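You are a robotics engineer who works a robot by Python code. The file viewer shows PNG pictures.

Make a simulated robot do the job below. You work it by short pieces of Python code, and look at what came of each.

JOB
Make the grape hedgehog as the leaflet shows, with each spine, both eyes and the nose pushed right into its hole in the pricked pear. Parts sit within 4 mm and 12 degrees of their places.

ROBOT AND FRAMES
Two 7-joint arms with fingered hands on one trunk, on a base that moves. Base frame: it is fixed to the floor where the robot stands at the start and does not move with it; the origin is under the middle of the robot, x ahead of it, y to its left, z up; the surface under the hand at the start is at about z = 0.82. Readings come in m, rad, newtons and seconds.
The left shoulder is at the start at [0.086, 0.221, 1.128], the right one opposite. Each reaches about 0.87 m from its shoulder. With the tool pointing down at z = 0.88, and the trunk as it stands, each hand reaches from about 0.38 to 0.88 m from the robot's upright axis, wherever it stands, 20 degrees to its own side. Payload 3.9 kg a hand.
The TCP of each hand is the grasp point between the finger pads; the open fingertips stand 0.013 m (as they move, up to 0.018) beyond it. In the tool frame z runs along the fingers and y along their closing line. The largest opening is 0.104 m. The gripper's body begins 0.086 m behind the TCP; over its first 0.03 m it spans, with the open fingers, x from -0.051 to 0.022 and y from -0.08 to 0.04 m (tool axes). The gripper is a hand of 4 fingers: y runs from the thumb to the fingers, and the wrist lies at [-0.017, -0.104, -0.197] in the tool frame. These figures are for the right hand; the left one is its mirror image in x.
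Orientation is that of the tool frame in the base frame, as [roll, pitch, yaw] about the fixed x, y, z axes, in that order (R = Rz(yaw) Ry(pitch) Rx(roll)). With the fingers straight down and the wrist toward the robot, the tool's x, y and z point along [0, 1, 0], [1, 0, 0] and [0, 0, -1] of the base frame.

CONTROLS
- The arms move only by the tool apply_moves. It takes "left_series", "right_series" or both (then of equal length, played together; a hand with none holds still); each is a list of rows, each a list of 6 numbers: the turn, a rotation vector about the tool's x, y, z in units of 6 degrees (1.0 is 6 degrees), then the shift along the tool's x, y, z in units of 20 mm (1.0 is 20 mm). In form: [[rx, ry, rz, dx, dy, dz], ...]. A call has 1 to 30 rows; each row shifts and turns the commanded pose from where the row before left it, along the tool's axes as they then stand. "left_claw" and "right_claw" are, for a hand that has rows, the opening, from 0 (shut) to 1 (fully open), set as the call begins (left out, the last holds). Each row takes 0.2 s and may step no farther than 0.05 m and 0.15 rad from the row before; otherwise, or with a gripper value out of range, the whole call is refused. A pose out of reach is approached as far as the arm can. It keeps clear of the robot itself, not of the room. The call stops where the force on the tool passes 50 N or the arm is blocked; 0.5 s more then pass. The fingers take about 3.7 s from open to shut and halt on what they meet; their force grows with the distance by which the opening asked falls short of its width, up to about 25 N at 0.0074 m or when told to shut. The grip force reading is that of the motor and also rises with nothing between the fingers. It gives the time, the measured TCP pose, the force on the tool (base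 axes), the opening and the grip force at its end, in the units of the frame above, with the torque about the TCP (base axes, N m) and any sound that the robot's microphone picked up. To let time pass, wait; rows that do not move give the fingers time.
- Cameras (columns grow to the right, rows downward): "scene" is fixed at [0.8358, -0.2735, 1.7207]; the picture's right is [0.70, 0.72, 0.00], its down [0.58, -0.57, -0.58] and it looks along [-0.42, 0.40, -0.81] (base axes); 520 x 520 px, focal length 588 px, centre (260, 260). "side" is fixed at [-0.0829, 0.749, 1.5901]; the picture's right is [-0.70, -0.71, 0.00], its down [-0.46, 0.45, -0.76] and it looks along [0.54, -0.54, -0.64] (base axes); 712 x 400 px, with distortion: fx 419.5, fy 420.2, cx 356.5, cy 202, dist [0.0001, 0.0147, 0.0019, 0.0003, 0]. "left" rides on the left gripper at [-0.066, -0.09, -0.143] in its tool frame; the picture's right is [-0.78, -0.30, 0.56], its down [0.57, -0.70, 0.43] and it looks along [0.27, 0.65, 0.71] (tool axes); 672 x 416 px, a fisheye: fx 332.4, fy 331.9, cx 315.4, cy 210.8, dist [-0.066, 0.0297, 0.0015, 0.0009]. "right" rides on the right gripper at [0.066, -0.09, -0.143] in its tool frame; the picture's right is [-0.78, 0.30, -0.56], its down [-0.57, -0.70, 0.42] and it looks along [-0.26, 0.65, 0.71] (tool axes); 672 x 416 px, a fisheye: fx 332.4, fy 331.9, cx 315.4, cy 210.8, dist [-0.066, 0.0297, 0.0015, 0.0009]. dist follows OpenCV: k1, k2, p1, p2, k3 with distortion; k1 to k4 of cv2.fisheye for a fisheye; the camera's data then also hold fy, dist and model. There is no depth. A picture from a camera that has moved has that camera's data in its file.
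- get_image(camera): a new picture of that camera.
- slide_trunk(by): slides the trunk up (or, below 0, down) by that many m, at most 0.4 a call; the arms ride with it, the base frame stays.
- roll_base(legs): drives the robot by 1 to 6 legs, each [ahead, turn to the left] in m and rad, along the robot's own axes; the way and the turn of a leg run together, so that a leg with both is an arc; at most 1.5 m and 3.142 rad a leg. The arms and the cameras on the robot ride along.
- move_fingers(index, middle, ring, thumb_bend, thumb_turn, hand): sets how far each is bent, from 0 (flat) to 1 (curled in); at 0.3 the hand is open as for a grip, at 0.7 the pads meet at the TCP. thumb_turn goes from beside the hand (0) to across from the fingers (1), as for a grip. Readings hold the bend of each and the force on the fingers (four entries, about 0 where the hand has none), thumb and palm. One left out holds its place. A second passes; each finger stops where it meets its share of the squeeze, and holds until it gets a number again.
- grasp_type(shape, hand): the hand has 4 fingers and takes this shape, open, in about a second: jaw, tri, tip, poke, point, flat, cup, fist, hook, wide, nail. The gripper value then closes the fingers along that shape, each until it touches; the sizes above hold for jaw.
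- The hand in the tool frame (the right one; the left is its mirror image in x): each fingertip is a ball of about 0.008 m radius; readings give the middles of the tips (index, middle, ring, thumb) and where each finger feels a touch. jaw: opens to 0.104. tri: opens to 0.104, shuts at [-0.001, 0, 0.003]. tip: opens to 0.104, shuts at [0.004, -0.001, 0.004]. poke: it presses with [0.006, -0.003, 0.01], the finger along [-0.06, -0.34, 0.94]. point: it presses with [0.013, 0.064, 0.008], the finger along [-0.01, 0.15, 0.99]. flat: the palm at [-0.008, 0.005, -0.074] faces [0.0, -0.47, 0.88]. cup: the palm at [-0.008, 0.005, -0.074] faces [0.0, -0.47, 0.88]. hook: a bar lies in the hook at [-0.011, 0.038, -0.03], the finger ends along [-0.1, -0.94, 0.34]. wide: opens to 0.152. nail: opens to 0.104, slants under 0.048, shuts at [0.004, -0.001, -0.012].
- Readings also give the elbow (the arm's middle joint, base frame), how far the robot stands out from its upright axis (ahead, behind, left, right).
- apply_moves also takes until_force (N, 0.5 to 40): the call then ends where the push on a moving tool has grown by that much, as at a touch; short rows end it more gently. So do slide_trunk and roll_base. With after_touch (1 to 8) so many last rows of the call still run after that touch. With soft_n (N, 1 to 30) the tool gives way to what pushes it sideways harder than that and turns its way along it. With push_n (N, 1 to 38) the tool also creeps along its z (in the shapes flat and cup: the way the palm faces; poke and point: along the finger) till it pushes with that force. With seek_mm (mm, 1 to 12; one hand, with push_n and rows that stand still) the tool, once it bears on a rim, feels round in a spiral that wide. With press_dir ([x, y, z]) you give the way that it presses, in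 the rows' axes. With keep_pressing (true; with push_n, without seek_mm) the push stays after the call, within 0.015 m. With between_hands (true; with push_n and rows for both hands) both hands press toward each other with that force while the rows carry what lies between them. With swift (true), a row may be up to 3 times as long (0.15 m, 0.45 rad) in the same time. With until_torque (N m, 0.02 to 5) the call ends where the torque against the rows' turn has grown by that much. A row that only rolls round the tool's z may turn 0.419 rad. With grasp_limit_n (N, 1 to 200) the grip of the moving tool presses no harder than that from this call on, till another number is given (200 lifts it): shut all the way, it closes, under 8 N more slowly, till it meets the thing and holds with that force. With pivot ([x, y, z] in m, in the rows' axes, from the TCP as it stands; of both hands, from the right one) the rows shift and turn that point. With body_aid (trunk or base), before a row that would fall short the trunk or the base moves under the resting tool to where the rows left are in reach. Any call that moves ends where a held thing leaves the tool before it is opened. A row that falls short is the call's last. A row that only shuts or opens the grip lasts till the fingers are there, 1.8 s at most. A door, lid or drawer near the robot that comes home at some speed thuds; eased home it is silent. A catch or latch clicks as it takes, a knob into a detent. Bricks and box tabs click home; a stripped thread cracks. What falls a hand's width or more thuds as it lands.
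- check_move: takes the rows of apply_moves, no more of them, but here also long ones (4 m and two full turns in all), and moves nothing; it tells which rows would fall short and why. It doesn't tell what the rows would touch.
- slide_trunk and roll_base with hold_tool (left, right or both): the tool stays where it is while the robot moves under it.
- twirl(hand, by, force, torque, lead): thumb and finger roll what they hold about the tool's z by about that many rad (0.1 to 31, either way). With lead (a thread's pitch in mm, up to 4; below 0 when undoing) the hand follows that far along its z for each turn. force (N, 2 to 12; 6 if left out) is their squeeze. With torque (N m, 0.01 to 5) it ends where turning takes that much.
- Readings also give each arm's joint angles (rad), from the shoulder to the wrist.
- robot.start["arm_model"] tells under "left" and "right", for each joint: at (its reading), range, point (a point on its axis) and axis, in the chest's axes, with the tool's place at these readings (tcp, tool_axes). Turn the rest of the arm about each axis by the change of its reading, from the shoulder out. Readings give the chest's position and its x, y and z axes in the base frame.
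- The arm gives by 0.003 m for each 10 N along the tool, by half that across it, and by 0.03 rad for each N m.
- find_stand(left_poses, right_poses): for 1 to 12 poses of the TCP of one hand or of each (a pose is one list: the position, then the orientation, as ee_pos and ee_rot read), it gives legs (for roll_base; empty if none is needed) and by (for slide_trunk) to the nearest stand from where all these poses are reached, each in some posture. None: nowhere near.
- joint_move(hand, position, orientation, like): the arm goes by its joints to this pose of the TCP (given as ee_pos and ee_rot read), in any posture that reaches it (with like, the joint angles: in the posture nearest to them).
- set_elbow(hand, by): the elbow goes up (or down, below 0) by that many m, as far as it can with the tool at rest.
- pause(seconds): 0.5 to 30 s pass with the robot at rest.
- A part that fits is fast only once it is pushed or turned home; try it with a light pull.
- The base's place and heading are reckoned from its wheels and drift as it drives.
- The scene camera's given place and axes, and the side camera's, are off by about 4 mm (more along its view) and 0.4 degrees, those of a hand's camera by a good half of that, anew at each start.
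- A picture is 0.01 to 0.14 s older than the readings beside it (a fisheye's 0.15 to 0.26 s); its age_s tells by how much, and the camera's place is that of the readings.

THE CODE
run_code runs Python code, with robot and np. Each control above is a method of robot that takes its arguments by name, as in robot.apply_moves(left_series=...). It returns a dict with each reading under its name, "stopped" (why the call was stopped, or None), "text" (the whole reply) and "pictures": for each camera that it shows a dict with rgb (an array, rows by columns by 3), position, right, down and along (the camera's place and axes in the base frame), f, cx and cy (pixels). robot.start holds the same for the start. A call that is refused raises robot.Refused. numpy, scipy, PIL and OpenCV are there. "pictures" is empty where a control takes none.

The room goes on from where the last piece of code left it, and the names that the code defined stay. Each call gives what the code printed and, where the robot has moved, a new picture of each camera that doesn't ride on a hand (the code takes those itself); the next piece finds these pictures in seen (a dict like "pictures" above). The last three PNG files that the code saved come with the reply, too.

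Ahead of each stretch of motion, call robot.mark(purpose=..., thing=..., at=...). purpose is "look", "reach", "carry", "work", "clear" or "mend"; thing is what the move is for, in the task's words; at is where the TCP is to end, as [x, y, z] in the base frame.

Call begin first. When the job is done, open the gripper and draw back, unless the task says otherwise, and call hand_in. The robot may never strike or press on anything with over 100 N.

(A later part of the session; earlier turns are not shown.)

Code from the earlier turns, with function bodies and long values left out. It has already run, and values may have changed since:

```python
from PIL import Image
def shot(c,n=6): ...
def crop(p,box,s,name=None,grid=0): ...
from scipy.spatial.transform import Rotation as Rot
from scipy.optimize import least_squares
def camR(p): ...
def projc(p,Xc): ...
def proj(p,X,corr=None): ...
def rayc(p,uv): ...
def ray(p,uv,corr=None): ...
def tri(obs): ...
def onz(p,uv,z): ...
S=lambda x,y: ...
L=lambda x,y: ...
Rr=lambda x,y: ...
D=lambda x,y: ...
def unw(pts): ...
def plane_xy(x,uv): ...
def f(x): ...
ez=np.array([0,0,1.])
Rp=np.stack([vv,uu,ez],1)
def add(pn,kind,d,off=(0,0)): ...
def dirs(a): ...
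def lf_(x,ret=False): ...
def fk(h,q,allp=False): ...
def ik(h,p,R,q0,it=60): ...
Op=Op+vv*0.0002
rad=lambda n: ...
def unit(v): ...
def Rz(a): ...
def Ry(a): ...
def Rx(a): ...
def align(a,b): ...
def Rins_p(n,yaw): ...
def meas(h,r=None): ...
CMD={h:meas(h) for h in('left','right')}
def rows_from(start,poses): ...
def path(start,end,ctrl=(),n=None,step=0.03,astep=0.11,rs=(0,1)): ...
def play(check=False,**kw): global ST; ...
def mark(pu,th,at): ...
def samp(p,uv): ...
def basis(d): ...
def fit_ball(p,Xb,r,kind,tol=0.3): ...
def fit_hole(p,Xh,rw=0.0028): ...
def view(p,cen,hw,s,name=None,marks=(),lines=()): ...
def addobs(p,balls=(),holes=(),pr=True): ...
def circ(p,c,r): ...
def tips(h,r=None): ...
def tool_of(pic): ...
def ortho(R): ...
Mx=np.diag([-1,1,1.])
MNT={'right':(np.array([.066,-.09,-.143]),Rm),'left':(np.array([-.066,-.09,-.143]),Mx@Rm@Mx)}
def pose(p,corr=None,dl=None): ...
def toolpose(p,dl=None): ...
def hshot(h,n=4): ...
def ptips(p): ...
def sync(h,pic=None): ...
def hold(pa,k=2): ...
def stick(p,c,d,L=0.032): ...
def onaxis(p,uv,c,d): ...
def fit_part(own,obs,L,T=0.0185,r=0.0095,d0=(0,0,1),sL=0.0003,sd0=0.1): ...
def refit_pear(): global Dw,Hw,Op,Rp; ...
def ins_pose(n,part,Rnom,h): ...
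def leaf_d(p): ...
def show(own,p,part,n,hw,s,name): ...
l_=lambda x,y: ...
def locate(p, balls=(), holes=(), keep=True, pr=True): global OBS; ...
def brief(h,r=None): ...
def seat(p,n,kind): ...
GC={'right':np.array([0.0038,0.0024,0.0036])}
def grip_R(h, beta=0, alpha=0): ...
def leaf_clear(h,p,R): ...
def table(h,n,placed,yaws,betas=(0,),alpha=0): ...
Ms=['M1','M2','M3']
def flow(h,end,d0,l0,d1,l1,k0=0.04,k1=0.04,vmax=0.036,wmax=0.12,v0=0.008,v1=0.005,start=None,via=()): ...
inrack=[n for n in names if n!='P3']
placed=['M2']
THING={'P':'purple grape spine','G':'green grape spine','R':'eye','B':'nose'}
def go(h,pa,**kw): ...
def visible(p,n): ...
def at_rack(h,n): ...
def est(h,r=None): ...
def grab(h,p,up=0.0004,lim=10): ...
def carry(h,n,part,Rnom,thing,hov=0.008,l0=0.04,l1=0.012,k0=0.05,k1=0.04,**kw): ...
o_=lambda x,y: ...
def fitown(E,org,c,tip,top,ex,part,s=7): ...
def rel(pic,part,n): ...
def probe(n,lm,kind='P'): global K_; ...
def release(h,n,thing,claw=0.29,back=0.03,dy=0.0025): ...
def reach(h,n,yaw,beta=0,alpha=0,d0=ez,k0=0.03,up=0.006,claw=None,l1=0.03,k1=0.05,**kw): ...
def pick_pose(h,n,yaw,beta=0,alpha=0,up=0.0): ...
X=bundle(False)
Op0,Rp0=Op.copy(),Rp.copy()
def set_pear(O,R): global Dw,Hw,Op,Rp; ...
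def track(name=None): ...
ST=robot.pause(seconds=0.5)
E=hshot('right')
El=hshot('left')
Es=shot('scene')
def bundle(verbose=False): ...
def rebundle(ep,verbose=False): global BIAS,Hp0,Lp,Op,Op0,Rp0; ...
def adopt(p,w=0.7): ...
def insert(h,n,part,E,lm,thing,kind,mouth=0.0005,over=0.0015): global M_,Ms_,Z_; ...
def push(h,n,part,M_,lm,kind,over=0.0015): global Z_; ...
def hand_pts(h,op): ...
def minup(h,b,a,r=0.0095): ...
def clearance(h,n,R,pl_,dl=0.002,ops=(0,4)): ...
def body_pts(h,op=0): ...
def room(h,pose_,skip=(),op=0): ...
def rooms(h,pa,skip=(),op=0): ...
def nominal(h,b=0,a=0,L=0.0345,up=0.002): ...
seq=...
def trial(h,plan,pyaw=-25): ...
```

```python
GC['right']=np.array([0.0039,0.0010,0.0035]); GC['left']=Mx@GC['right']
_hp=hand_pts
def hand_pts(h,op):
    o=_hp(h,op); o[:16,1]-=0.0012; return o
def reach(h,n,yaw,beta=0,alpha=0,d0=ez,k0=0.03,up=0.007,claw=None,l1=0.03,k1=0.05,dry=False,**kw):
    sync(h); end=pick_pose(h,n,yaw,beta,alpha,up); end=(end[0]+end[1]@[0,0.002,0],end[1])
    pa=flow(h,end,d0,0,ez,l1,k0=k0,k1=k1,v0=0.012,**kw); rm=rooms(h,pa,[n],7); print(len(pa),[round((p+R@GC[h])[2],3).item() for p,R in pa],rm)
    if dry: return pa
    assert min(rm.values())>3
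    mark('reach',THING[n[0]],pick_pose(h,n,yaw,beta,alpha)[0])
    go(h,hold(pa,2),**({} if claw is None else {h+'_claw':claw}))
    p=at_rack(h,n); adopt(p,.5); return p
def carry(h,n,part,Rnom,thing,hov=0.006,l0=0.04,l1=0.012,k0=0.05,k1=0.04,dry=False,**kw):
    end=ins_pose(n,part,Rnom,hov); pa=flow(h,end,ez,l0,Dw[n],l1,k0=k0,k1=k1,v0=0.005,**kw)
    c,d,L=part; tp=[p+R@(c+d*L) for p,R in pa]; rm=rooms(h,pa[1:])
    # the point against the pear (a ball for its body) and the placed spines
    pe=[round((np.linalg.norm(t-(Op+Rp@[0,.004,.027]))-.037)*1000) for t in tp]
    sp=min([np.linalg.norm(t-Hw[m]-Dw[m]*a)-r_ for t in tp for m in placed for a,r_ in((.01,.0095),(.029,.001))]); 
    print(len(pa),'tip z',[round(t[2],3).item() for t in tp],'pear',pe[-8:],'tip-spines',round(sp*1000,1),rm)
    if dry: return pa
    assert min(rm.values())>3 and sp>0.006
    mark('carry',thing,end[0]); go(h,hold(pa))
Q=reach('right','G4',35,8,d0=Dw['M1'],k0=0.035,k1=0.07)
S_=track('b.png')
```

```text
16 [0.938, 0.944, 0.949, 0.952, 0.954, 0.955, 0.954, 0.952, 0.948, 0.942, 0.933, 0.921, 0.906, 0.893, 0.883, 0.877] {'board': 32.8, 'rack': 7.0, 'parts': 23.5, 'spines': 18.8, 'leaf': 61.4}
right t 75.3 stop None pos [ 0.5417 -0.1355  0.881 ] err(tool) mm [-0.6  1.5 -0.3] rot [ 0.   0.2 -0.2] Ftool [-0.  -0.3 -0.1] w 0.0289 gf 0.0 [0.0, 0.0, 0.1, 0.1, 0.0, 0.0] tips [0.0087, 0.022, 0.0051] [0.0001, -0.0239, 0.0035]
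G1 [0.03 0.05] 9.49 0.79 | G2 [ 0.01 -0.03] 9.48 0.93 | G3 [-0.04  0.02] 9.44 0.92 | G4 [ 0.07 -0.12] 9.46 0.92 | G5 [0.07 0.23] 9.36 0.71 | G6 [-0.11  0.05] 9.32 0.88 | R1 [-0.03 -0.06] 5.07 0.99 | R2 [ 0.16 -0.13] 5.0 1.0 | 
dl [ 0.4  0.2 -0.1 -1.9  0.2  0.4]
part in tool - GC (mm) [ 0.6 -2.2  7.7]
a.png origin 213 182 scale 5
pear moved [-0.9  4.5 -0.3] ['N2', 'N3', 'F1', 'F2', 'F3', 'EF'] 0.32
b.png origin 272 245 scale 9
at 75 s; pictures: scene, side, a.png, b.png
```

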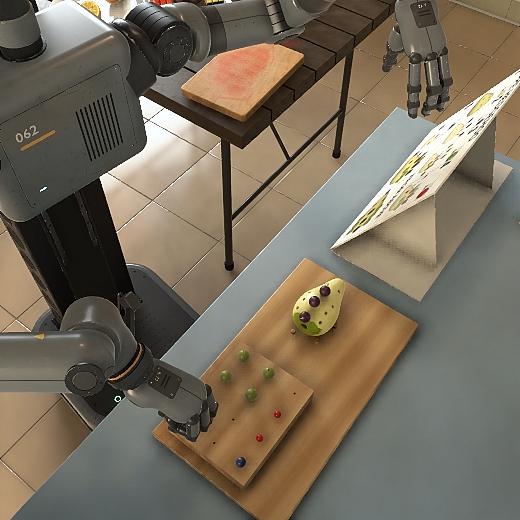

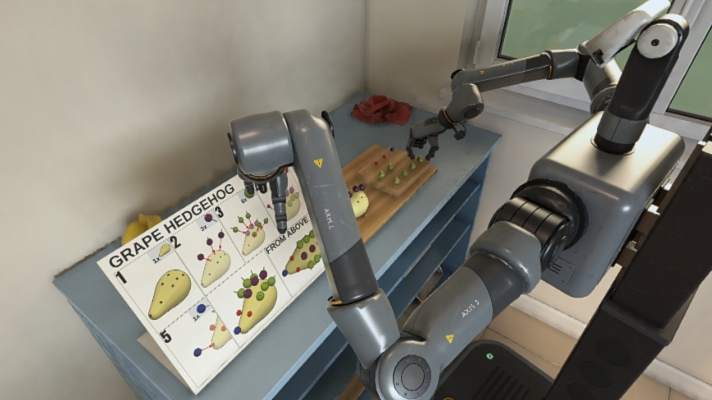

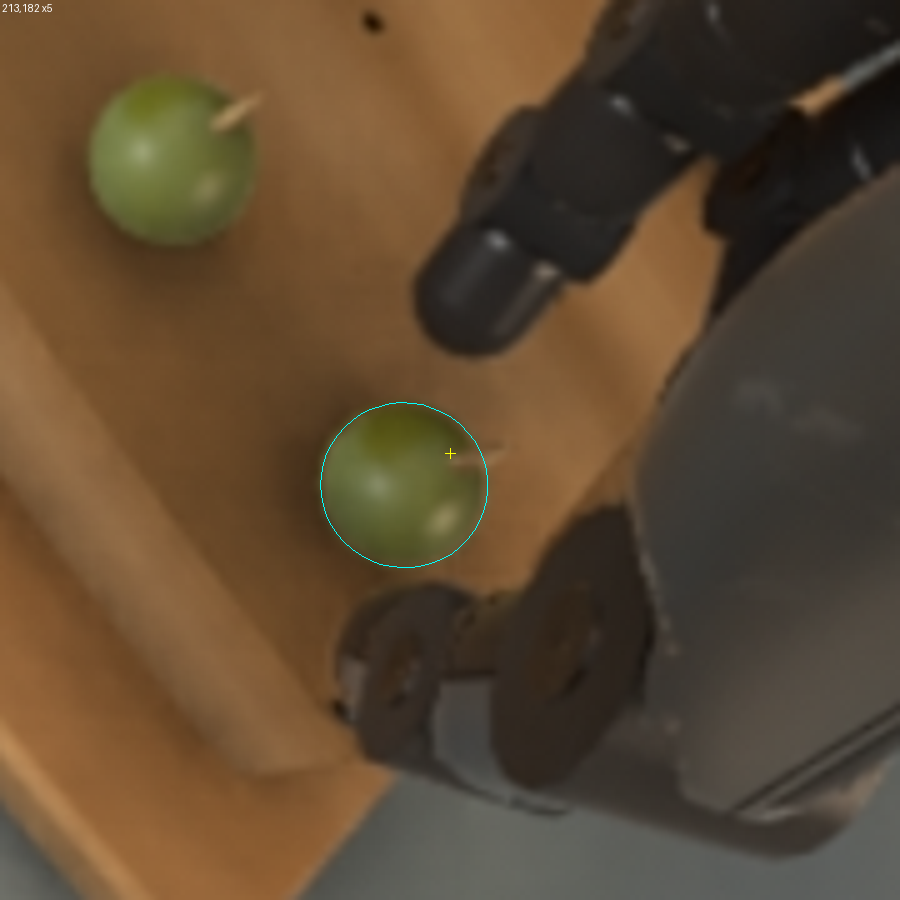

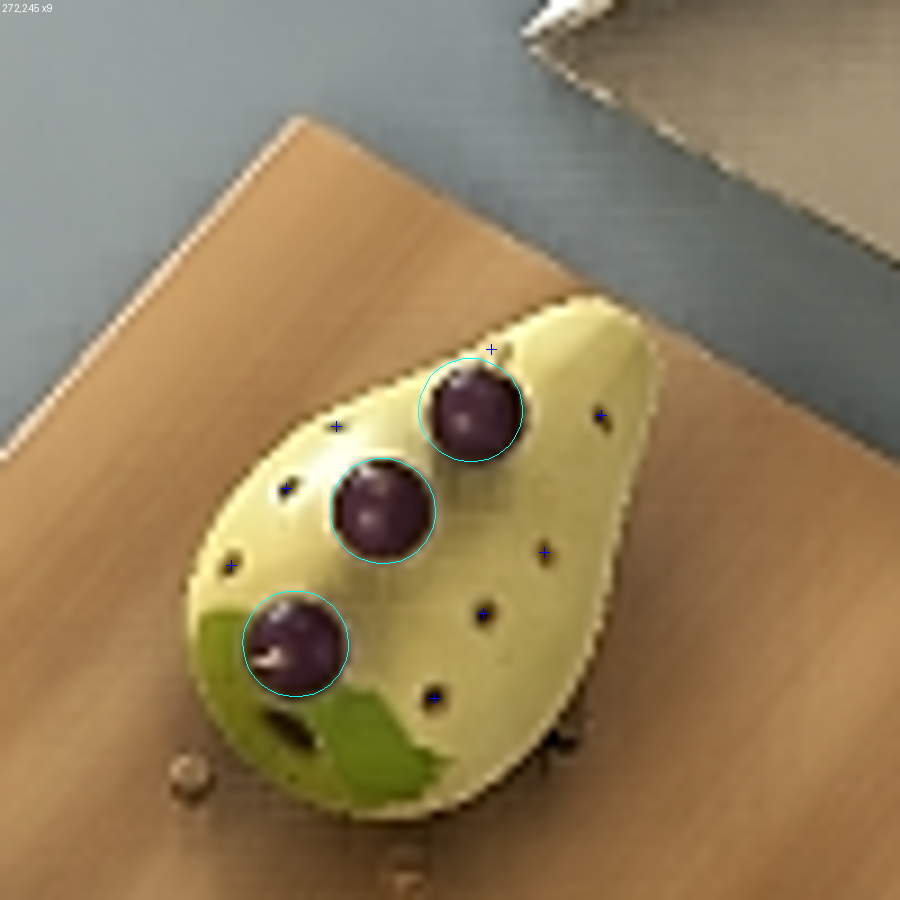

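```python
def hover(h,n,part,lm):
    global E,Es,El,ORG
    E=hshot(h); Es=shot('scene',3); El=hshot('left' if h=='right' else 'right'); locate(E,[],lm,keep=False); rel(E,part,n)
    tp,tR=toolpose(E); cen=proj(E,tp+tR@(part[0]+part[1]*part[2]*.6))[0]; ORG=np.array([int(cen[0]-65),int(cen[1]-65)])
    show(E,E,part,n,65,8,'a.png')
    a=show(E,El,part,n,32,10,None); b=show(E,Es,part,n,32,10,None); im=Image.new('RGB',(1280,640)); im.paste(a,(0,0)); im.paste(b,(640,0)); im.save('b.png')
c_,d_=grab('right',Q,up=0.0015); part=(c_+d_*0.001,d_,0.0345); inrack.remove('G4')
Rn=Rp@Rins_p('N1',55)@grip_R('right',8).T
carry('right','N1',part,Rn,THING['G'],k0=0.08,k1=0.05,l0=0.048)
hover('right','N1',part,['N1','N2','EN'])
```

```text
right t 76.0 stop None pos [ 0.5389 -0.1373  0.874 ] err(tool) mm [-0.7  0.1  1.1] rot [ 0.1 -0.   0. ] Ftool [-0.5 -1.1 -1.1] w 0.0289 gf 0.0 [0.6, 0.0, 0.1, 0.0, 0.1, 0.0] tips [0.0087, 0.022, 0.0051] [0.0001, -0.0239, 0.0035]
   ['right_touch: [[0.013, 0.0234, 0.0142], -, -, -]']
right t 77.7 stop None pos [ 0.5396 -0.1361  0.8742] err(tool) mm [-0.   1.3  0.8] rot [0.1 0.  0. ] Ftool [ 0.5  0.5 -0.1] w 0.0162 gf 10.0 [8.7, 0.1, 0.1, 0.1, 7.7, 0.0] tips [0.0083, 0.0125, 0.0042] [-0.001, -0.0161, 0.0012]
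   ['right_touch: [[0.0065, 0.0077, 0.0039], -, -, [0.0018, -0.0108, 0.0029]]']
18 tip z [0.844, 0.856, 0.873, 0.894, 0.913, 0.924, 0.929, 0.932, 0.932, 0.931, 0.929, 0.926, 0.922, 0.917, 0.91, 0.902, 0.895, 0.89] pear [72, 55, 44, 36, 31, 23, 14, 7] tip-spines 20.4 {'board': 47.0, 'rack': 21.3, 'parts': 27.2, 'spines': 26.3, 'leaf': 82.2}
right t 81.8 stop None pos [0.4879 0.1654 0.9192] err(tool) mm [0.4 0.  0.9] rot [-0.1 -0.4 -0.1] Ftool [ 0.5 -0.1  0.7] w 0.0162 gf 10.2 [9.0, 0.0, 0.0, 0.1, 9.1, 0.1] tips [0.0083, 0.0125, 0.0042] [0.0, -0.0166, 0.0016]
   ['right_touch: [[0.0063, 0.0077, 0.0044], -, -, [0.0021, -0.0108, 0.0033]]']
N1 [-0.17  0.09] 0.28 | N2 [-0.04 -0.09] 0.28 | EN [0.34 0.01] 0.22 | 
dl [-0.1  0.1  0.  -0.3  0.1 -0.7]
tip height mm 4.7 lateral(tool) [ 0.6 -0.2 -0.1] angle 0.4
a.png origin 214 219 scale 8
at 82 s; pictures: scene, side, a.png, b.png
```

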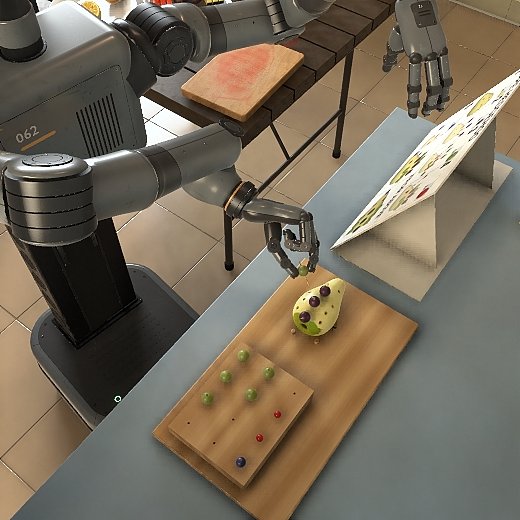

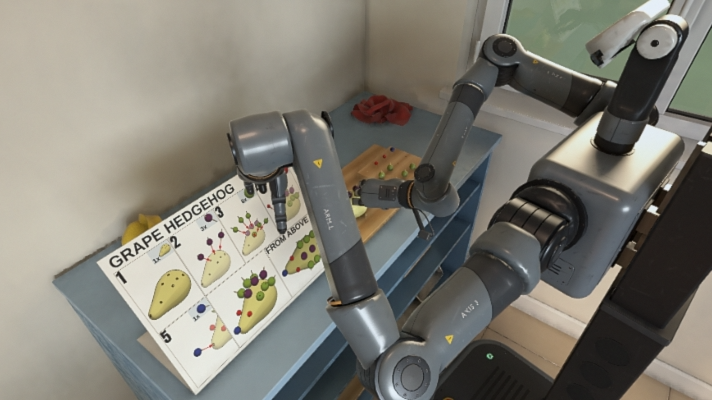

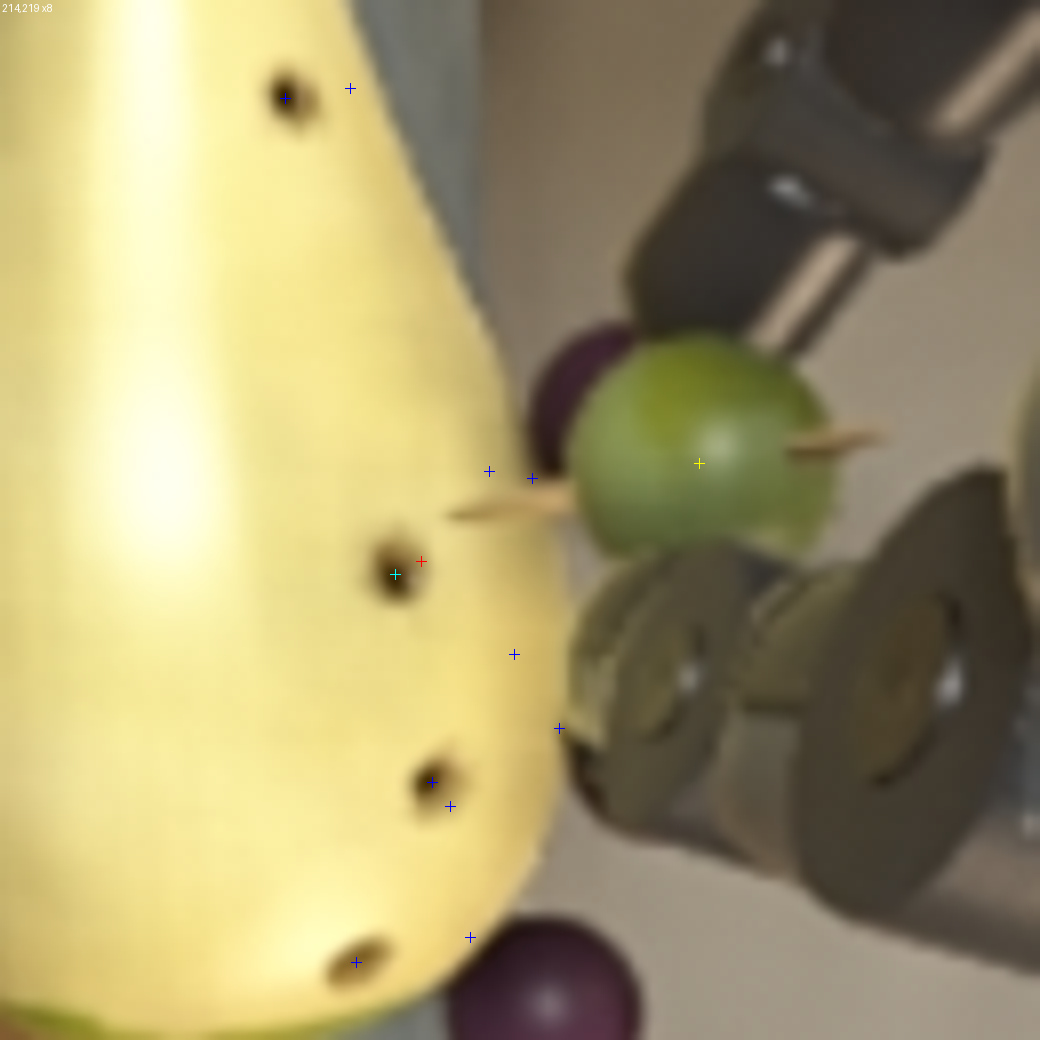

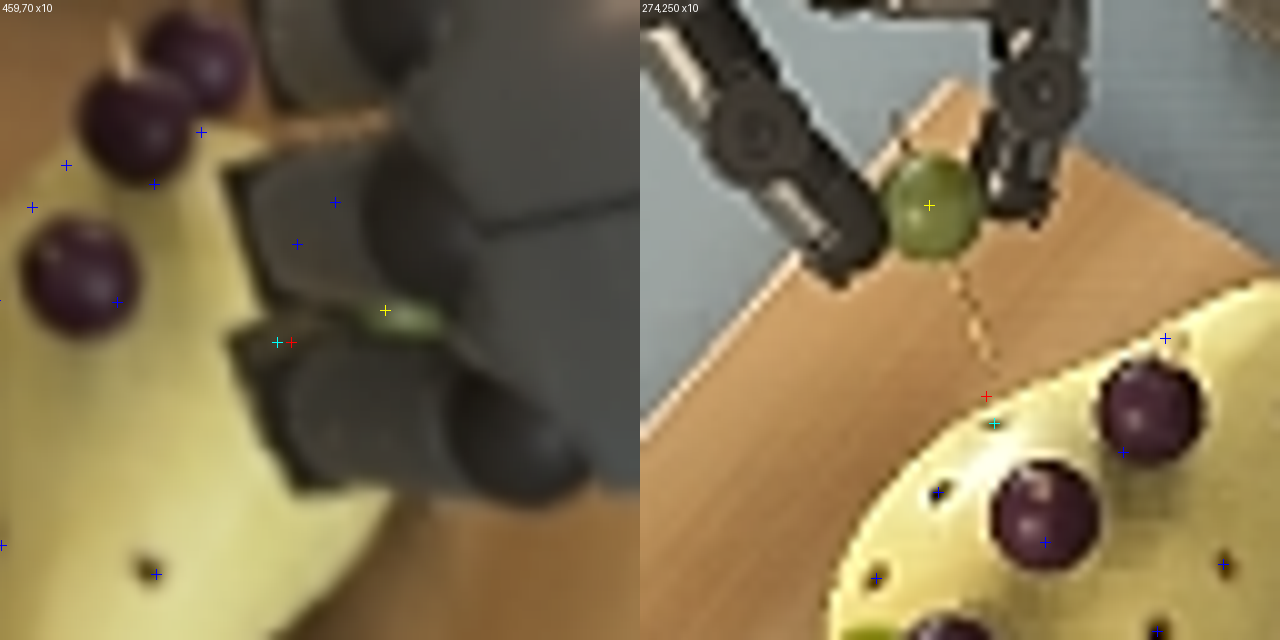

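```python
def fit_part(own,obs,L,T=0.019,r=0.009,d0=(0,0,1),sL=0.0003,sd0=0.12):
    tp,tR=toolpose(own); ft=np.array(own['st'][own['name']+'_fingertips']); mid=(ft[0]+ft[3])/2; d0=unit(d0); a,b=basis(d0); ax=unit(ft[0]-ft[3])
    def f(x):
        c=x[:3]; d=unit(d0+a*x[3]+b*x[4]); res=[]
        for p,k,uv,sg in obs:
            if k=='line':
                q=proj(p,[tp+tR@c,tp+tR@(c+d*x[5])]); t=unit(q[1]-q[0]); res.append(((uv-q[0])@[t[1],-t[0]])/sg)
            else: res+=list((proj(p,tp+tR@(c+d*{'c':0,'tip':x[5],'top':-T,'exit':-r}[k]))[0]-uv)/sg)
        return np.r_[res,(c-mid)/0.002,(c-mid)@ax/0.0006,x[3:5]/sd0,(x[5]-L)/sL]
    s=least_squares(f,np.r_[mid,0,0,L],x_scale=[1e-3]*3+[.03,.03,1e-3]); x=s.x; d=unit(d0+a*x[3]+b*x[4])
    print('c',(x[:3]*1000).round(1),'mid',(mid*1000).round(1),'d',d.round(3),'L',round(x[5]*1000,1),'tip',((x[:3]+d*x[5])*1000).round(1),'res',s.fun.round(1))
    return x[:3],d,x[5]
def own(c=None,tip=None,top=None,ex=None,line=None,s=8):
    return [(E,k,np.array(v)/s+ORG,sg) for k,v,sg in [('c',c,.3),('tip',tip,.8),('top',top,.7),('exit',ex,.6),('line',line,.4)] if v is not None]
sc_=lambda x,y,o:np.array([x-640,y])/10+o
ob=own((702,468),(443,516),(890,435),(793,450))+[(Es,'c',sc_(933,209,[274,250]),.3),(Es,'line',sc_(992,357,[274,250]),.3),(Es,'line',sc_(897,122,[274,250]),.4)]
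fit_part(E,ob,0.0345,d0=part[1],sL=0.003)
part=fit_part(E,ob,0.034,d0=part[1]); rel(E,part,'N1')
show(E,E,part,'N1',45,10,'a.png'); show(E,Es,part,'N1',25,16,'b.png')
def clear_at(h,n,part,Rn):
    depth=part[2]-rad(n)-0.0005; p,R=ins_pose(n,part,Rn,-depth); ft=np.array(ST[h+'_fingertips']); sh=R@[0,(ft[0,1]+ft[3,1])/2-0.001,0]
    return min(room(h,(p+sh,R),op=o)['spines'] for o in(0,4,7))*1000
print({y:round(clear_at('right','N1',part,Rot.from_rotvec(Dw['N1']*np.radians(y)).as_matrix()@CMD['right'][1]),1) for y in(-10,-5,0,5,10)})
```

```text
c [ 3.2 -1.6  4.3] mid [ 4.2 -2.   2.9] d [0.177 0.062 0.982] L 32.2 tip [ 8.9  0.4 36. ] res [ 0.3  0.2 -0.2  0.   0.4 -0.7 -0.9  0.4 -0.4 -0.1 -0.3  0.2 -0.5  0.2  0.7  0.4 -0.1 -0.9 -0.8]
c [ 3.1 -1.6  4.2] mid [ 4.2 -2.   2.9] d [0.162 0.072 0.984] L 33.9 tip [ 8.6  0.8 37.6] res [ 0.8  0.2 -0.9  0.4 -0.1 -0.7 -1.   0.3 -0.4 -0.2 -0.7  0.4 -0.5  0.2  0.7  0.4  0.  -0.9 -0.3]
tip height mm 5.1 lateral(tool) [ 1.   3.7 -0. ] angle 6.3
a.png origin 235 236 scale 10
b.png origin 282 256 scale 16
{-10: np.float64(1.5), -5: np.float64(3.2), 0: np.float64(5.0), 5: np.float64(6.8), 10: np.float64(8.6)}
at 82 s; pictures: a.png, b.png
```

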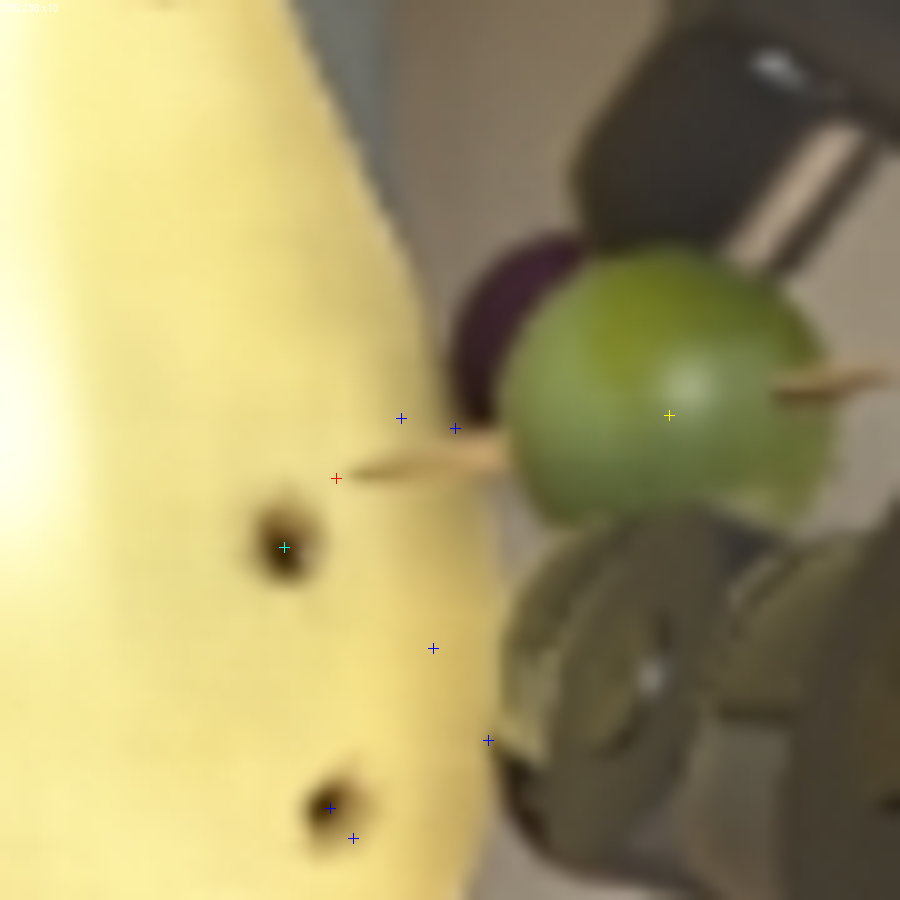

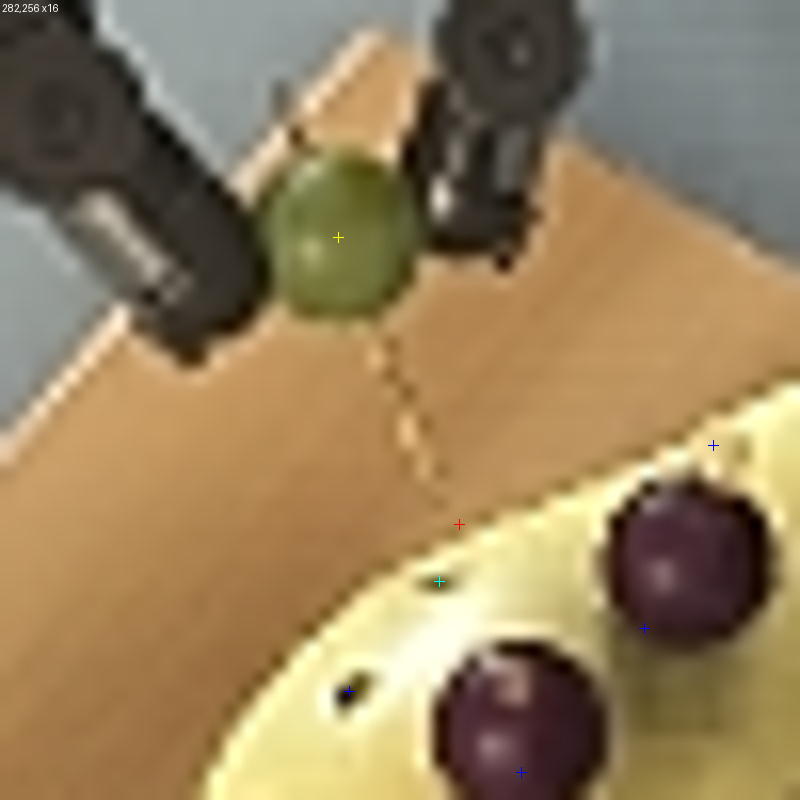

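```python
part=fit_part(E,ob,0.033,d0=part[1])
def precheck(h,n,part,E):
    sync(h,E); Rn=CMD[h][1]; t=play(**{h:[ins_pose(n,part,Rn,z) for z in(0.001,-0.01,-part[2]+rad(n)-.002)]},check=True).split('\n')[0]; print(t); assert t.startswith('every')
precheck('right','N1',part,E)
insert('right','N1',part,E,['N2','N3','EN'],THING['G'],'G')
show(M_,Ms_,part,'N1',30,12,'c.png')
```

```text
c [ 3.2 -1.6  4.3] mid [ 4.2 -2.   2.9] d [0.171 0.067 0.983] L 32.9 tip [ 8.8  0.6 36.7] res [ 0.5  0.2 -0.5  0.1  0.2 -0.7 -0.9  0.4 -0.4 -0.2 -0.5  0.3 -0.5  0.2  0.7  0.4 -0.1  0.  -0.2]
every row is in reach
tip height mm 6.0 lateral(tool) [ 1.3  3.4 -0.1] angle 6.2
right t 82.9 stop None pos [0.4906 0.164  0.9145] err(tool) mm [ 0.4 -1.  -0.2] rot [ 0.1  0.3 -0.1] Ftool [-0.3 -0.1 -0. ] w 0.0162 gf 10.2 [9.0, 0.0, 0.0, 0.1, 9.1, 0.0] tips [0.0083, 0.0125, 0.0042] [0.0, -0.0166, 0.0016]
   ['right_touch: [[0.0057, 0.0064, 0.0032], -, -, [0.0026, -0.0108, 0.0034]]']
N2 [-0.12 -0.02] 0.37 | N3 [-0.06  0.25] 0.58 | EN [ 0.09 -0.17] 0.3 | 
dl [-0.1 -0.   0.1  0.6  0.2  0.6]
tip height mm 0.7 lateral(tool) [ 0.  -0.4  0. ] angle 0.3
a.png origin 221 221 scale 7
right t 85.0 stop None pos [0.5068 0.159  0.8972] err(tool) mm [ 1.  -0.4 -1.1] rot [-0.2 -0.2  0.2] Ftool [-1.9  0.8 -2.3] w 0.0164 gf 10.4 [10.8, 0.0, 0.1, 0.0, 9.5, 0.0] tips [0.0083, 0.0125, 0.0042] [0.0, -0.0166, 0.0016]
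   ['right_touch: [[0.0072, 0.0089, 0.0046], -, -, [0.0023, -0.0117, 0.003]]']
N2 [5.95 1.75] 0.73 | N3 [-0.17 -0.16] 0.52 | EN [-0.09  0.02] 0.24 | 
dl [-0.  -0.   0.   0.1  0.3  1.5]
tip height mm -22.5 lateral(tool) [ 0.2  0.5 -0.1] angle 0.3
right N1 centre above hole mm 11.2 off axis 1.9 r 7.7 q 0.39
b.png origin 206 206 scale 7
c.png origin 276 254 scale 12
at 85 s; pictures: scene, side, a.png, b.png, c.png
```

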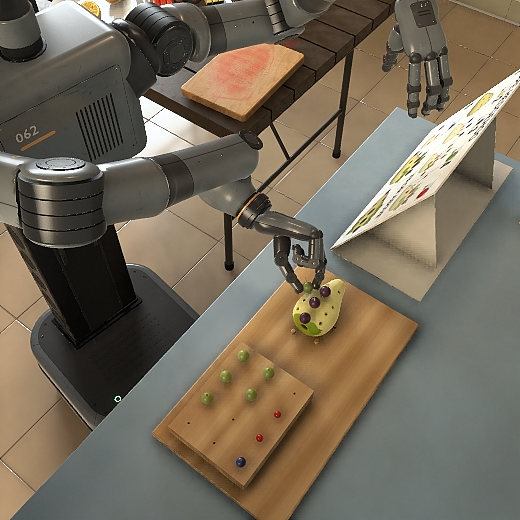

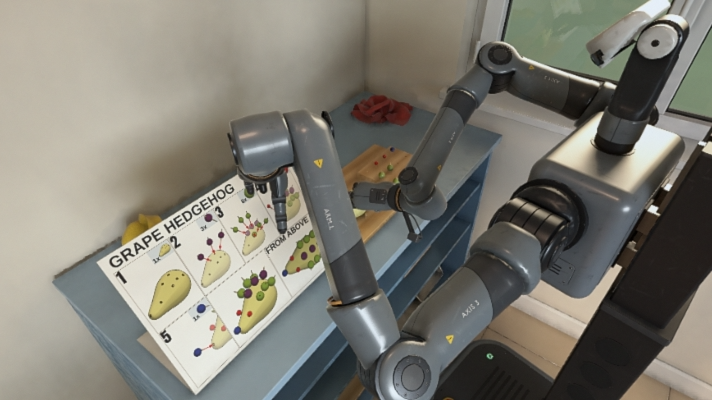

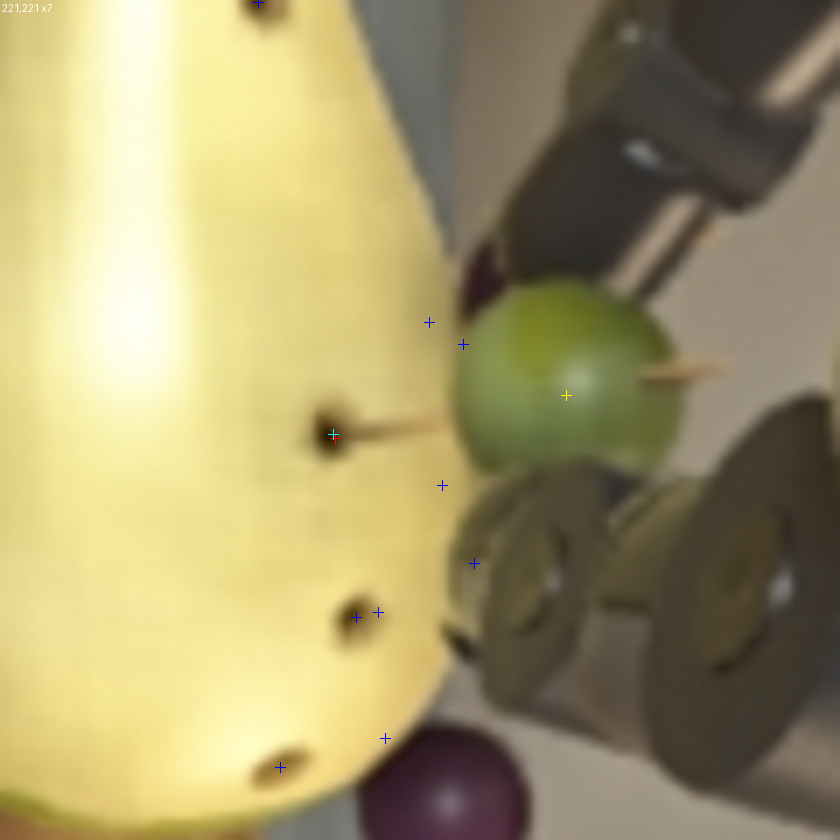

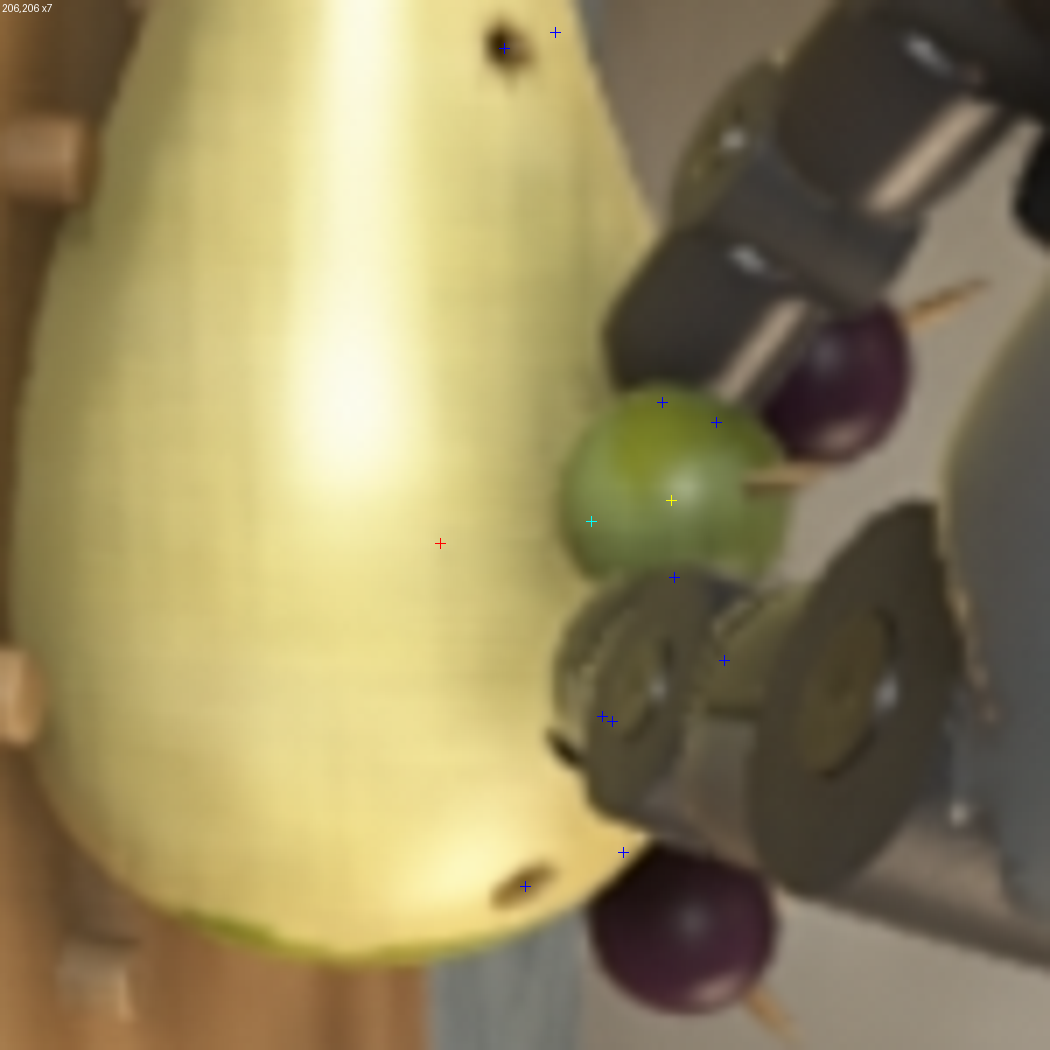

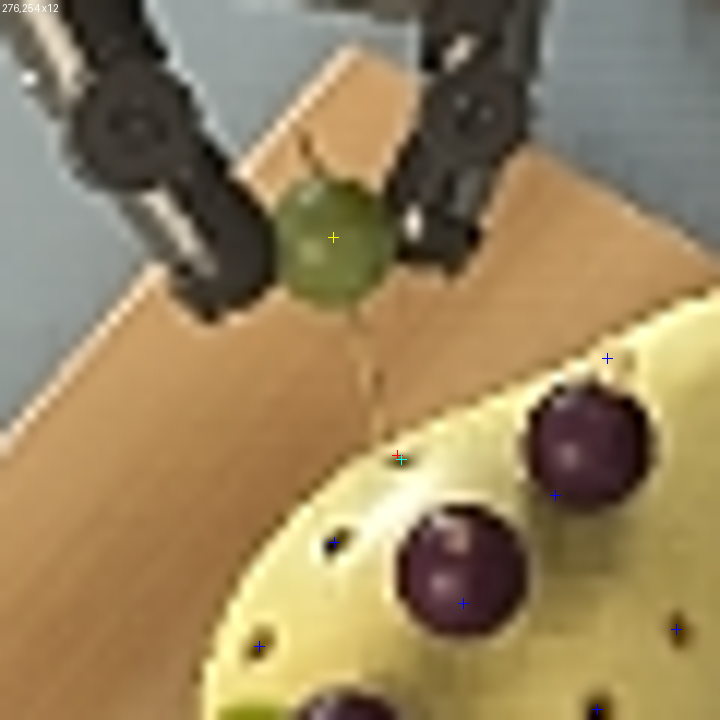

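```python
def hand_pts(h,op):
    A=np.array([7.8+op*.12,15.6+op,4.2]); B=np.array([-0.3,-13.7-op,2.8]); o=[]
    for s_ in (0,8,16,26,38): o+=[(*(A+s_*np.array([0.1,0.55,-0.83])),7 if s_<10 else 9),(*(B+s_*np.array([0,-0.3,-0.95])),8 if s_<10 else 10.5)]
    for xx in(-3.6,0,3.6): o+=[(*(B+[xx,-3.5,9.5]),1),(*(A+[xx,1.2,8.5]),1)]
    o+=[(-11,-3,-42,8),(-11,12,-32,9),(-11,28,-32,10),(-33,10,-38,9),(-33,26,-36,10)]
    o=np.array(o)/1000
    if h=='left': o[:,0]*=-1
    return o
release('right','N1',THING['G'],dy=part[0][1]+0.0014)
trial('right',[('G3','N2',41,20),('G2','N3',25,22)],30); print(minup('right',20,0))
Q=reach('right','G3',30,20,d0=Dw['N1'],k0=0.05,k1=0.07,up=0.008)
S_=track('b.png')
```

```text
right t 87.4 stop None pos [0.4876 0.1652 0.9171] err(tool) mm [ 1.  -0.8  0.6] rot [-0.2 -0.3  0.1] Ftool [-0.2  0.3 -0.2] w 0.0311 gf 0.1 [0.1, 0.1, 0.0, 0.0, 0.0, 0.0] tips [0.009, 0.0216, 0.0042] [0.0001, -0.0236, 0.0033]
[('G3', 'N2', 41, 20), ('G2', 'N3', 25, 22)] every row is in reach
0.0014477275394955708
15 [0.922, 0.931, 0.938, 0.944, 0.948, 0.95, 0.95, 0.947, 0.942, 0.934, 0.922, 0.907, 0.894, 0.884, 0.878] {'board': 32.4, 'rack': 6.7, 'parts': 19.0, 'spines': 16.2, 'leaf': 85.6}
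right t 90.9 stop None pos [ 0.5317 -0.0901  0.8821] err(tool) mm [ 0.9 -0.3 -0.2] rot [-0.1  0.3 -0.2] Ftool [-0.6 -0.2  0.2] w 0.0311 gf 0.1 [0.0, 0.0, 0.1, 0.0, 0.0, 0.1] tips [0.009, 0.0216, 0.0042] [0.0001, -0.0236, 0.0033]
G1 [ 0.   -0.05] 9.44 0.9 | G2 [ 0.04 -0.02] 9.4 0.97 | G3 [ 0.19 -0.05] 9.42 0.94 | G5 [-0.08  0.02] 9.32 0.9 | G6 [-0.18  0.07] 9.26 0.86 | R1 [-0.03  0.06] 4.98 0.99 | 
dl [ 0.3 -0.3 -0.1  0.2  0.5  0.9]
part in tool - GC (mm) [ 1.5 -2.8  8.6]
a.png origin 213 182 scale 5
pear moved [ 0.1  3.8 -0.1] ['N2', 'N3', 'F1', 'F2', 'F3', 'EF'] 0.24
b.png origin 272 245 scale 9
at 91 s; pictures: scene, side, a.png, b.png
```

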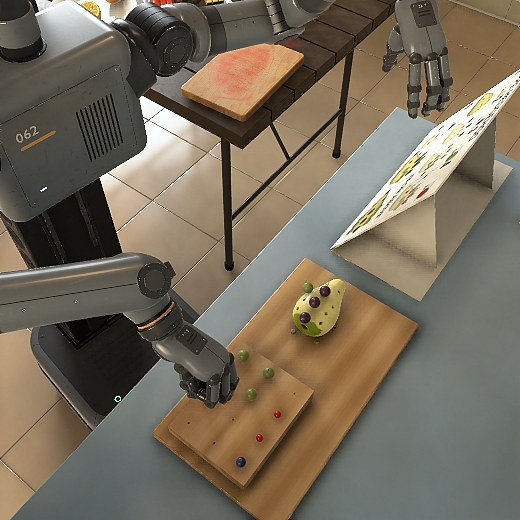

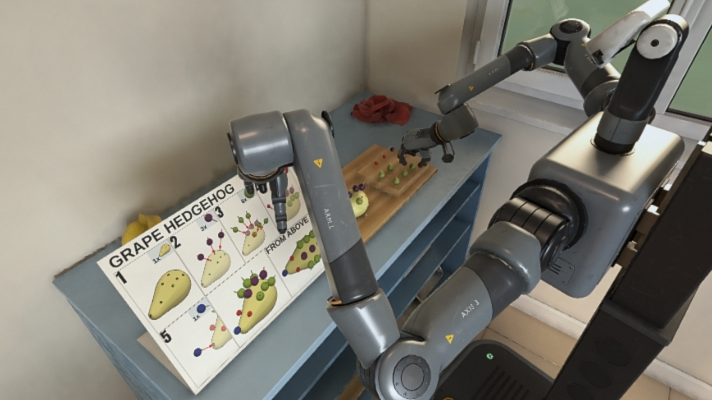

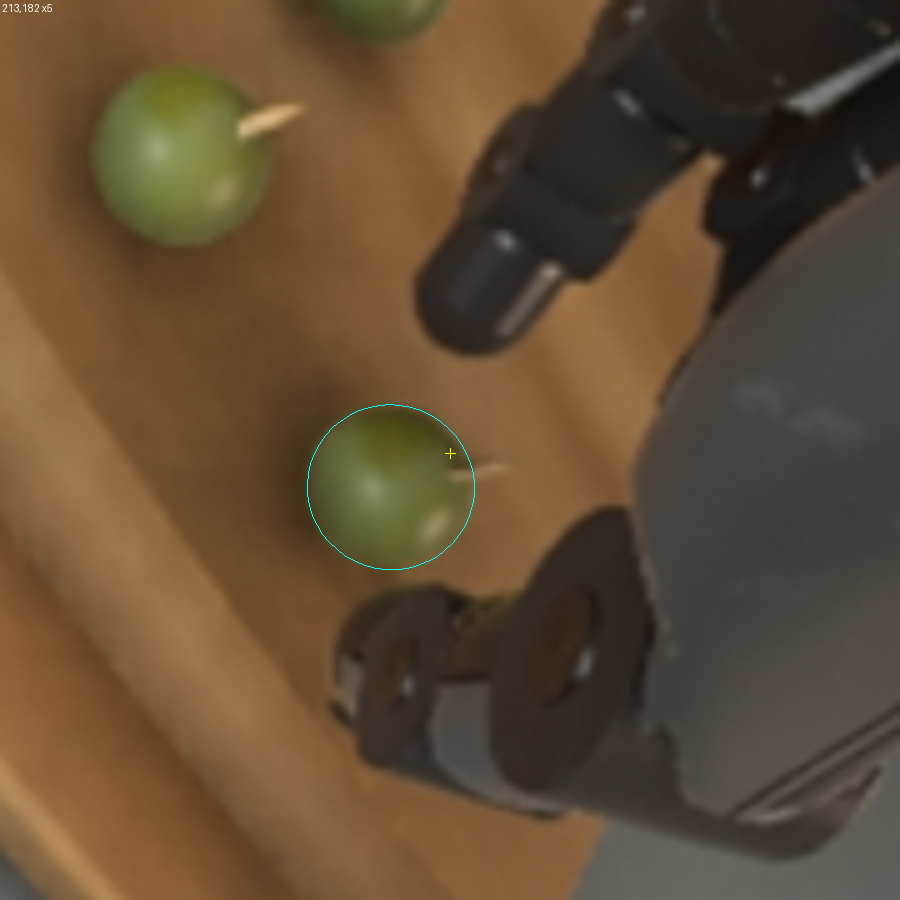

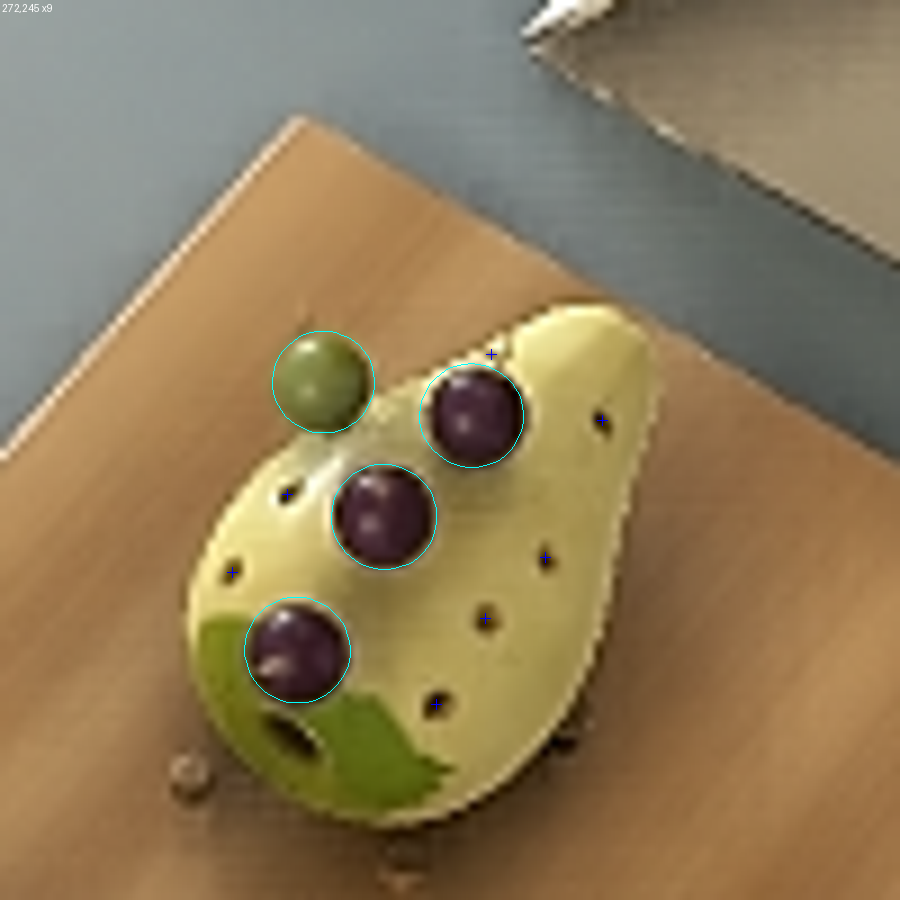

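```python
def grab(h,p,up=0.002,lim=10,gy=-0.001):
    sync(h,p); R=CMD[h][1]; g_=GC[h].copy(); g_[1]=gy; t=p['Xe']+ez*up-R@g_
    play(**{h:[(t,R)]})
    play(**{h:[(t,R)]*2,h+'_claw':0},grasp_limit_n=lim)
    ft=np.array(ST[h+'_fingertips']); mid=(ft[0]+ft[3])/2
    assert min(ST[h+'_finger forces'][0],ST[h+'_finger forces'][4])>1.0
    return mid,R.T@(-ez)
c_,d_=grab('right',Q,up=0.0025); part=(c_+d_*0.002,d_,0.033); inrack.remove('G3')
Rn=Rp@Rins_p('N2',41)@grip_R('right',20).T
carry('right','N2',part,Rn,THING['G'],k0=0.07,k1=0.04,l0=0.048)
hover('right','N2',part,['N2','N3','EN'])
```

```text
right t 91.5 stop None pos [ 0.5337 -0.09    0.8774] err(tool) mm [-0.   1.6 -0.5] rot [-0.1 -0.   0. ] Ftool [ 0.4 -0.5 -0.3] w 0.0311 gf 0.0 [0.0, 0.0, 0.0, 0.0, 0.1, 0.1] tips [0.009, 0.0216, 0.0042] [0.0001, -0.0236, 0.0033]
right t 93.2 stop None pos [ 0.5337 -0.0909  0.8768] err(tool) mm [-0.6  1.   0.3] rot [-0.1 -0.  -0. ] Ftool [ 0.3  0.1 -0.1] w 0.0145 gf 4.6 [3.9, 0.0, 0.0, 0.0, 3.6, 0.0] tips [0.0082, 0.0122, 0.0042] [-0.0001, -0.0183, 0.0016]
   ['right_touch: [[0.0075, 0.0059, 0.0049], -, -, [0.0013, -0.0124, 0.0041]]']
16 tip z [0.844, 0.856, 0.872, 0.892, 0.911, 0.923, 0.928, 0.93, 0.929, 0.926, 0.923, 0.918, 0.912, 0.905, 0.898, 0.893] pear [89, 70, 54, 41, 31, 20, 11, 5] tip-spines 13.0 {'board': 45.9, 'rack': 20.2, 'parts': 28.5, 'spines': 23.7, 'leaf': 139.5}
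right t 97.1 stop None pos [0.497  0.1258 0.9244] err(tool) mm [0.5 0.2 1.5] rot [ 0.2 -0.1 -0.1] Ftool [-0.1  0.   0.1] w 0.0144 gf 4.5 [3.6, 0.1, 0.0, 0.0, 3.6, 0.0] tips [0.0076, 0.0109, 0.0039] [-0.0014, -0.0178, 0.0027]
   ['right_touch: [[0.0077, 0.0063, 0.0052], -, -, [0.0021, -0.0117, 0.0036]]']
N2 [-0.28  0.04] 0.31 | N3 [-0.01  0.06] 0.42 | EN [ 0.17 -0.1 ] 0.33 | 
dl [-0.1 -0.   0.   0.1 -0.6  0.9]
tip height mm 5.2 lateral(tool) [-0.7  0.5  0.3] angle 0.3
a.png origin 207 218 scale 8
at 97 s; pictures: scene, side, a.png, b.png
```

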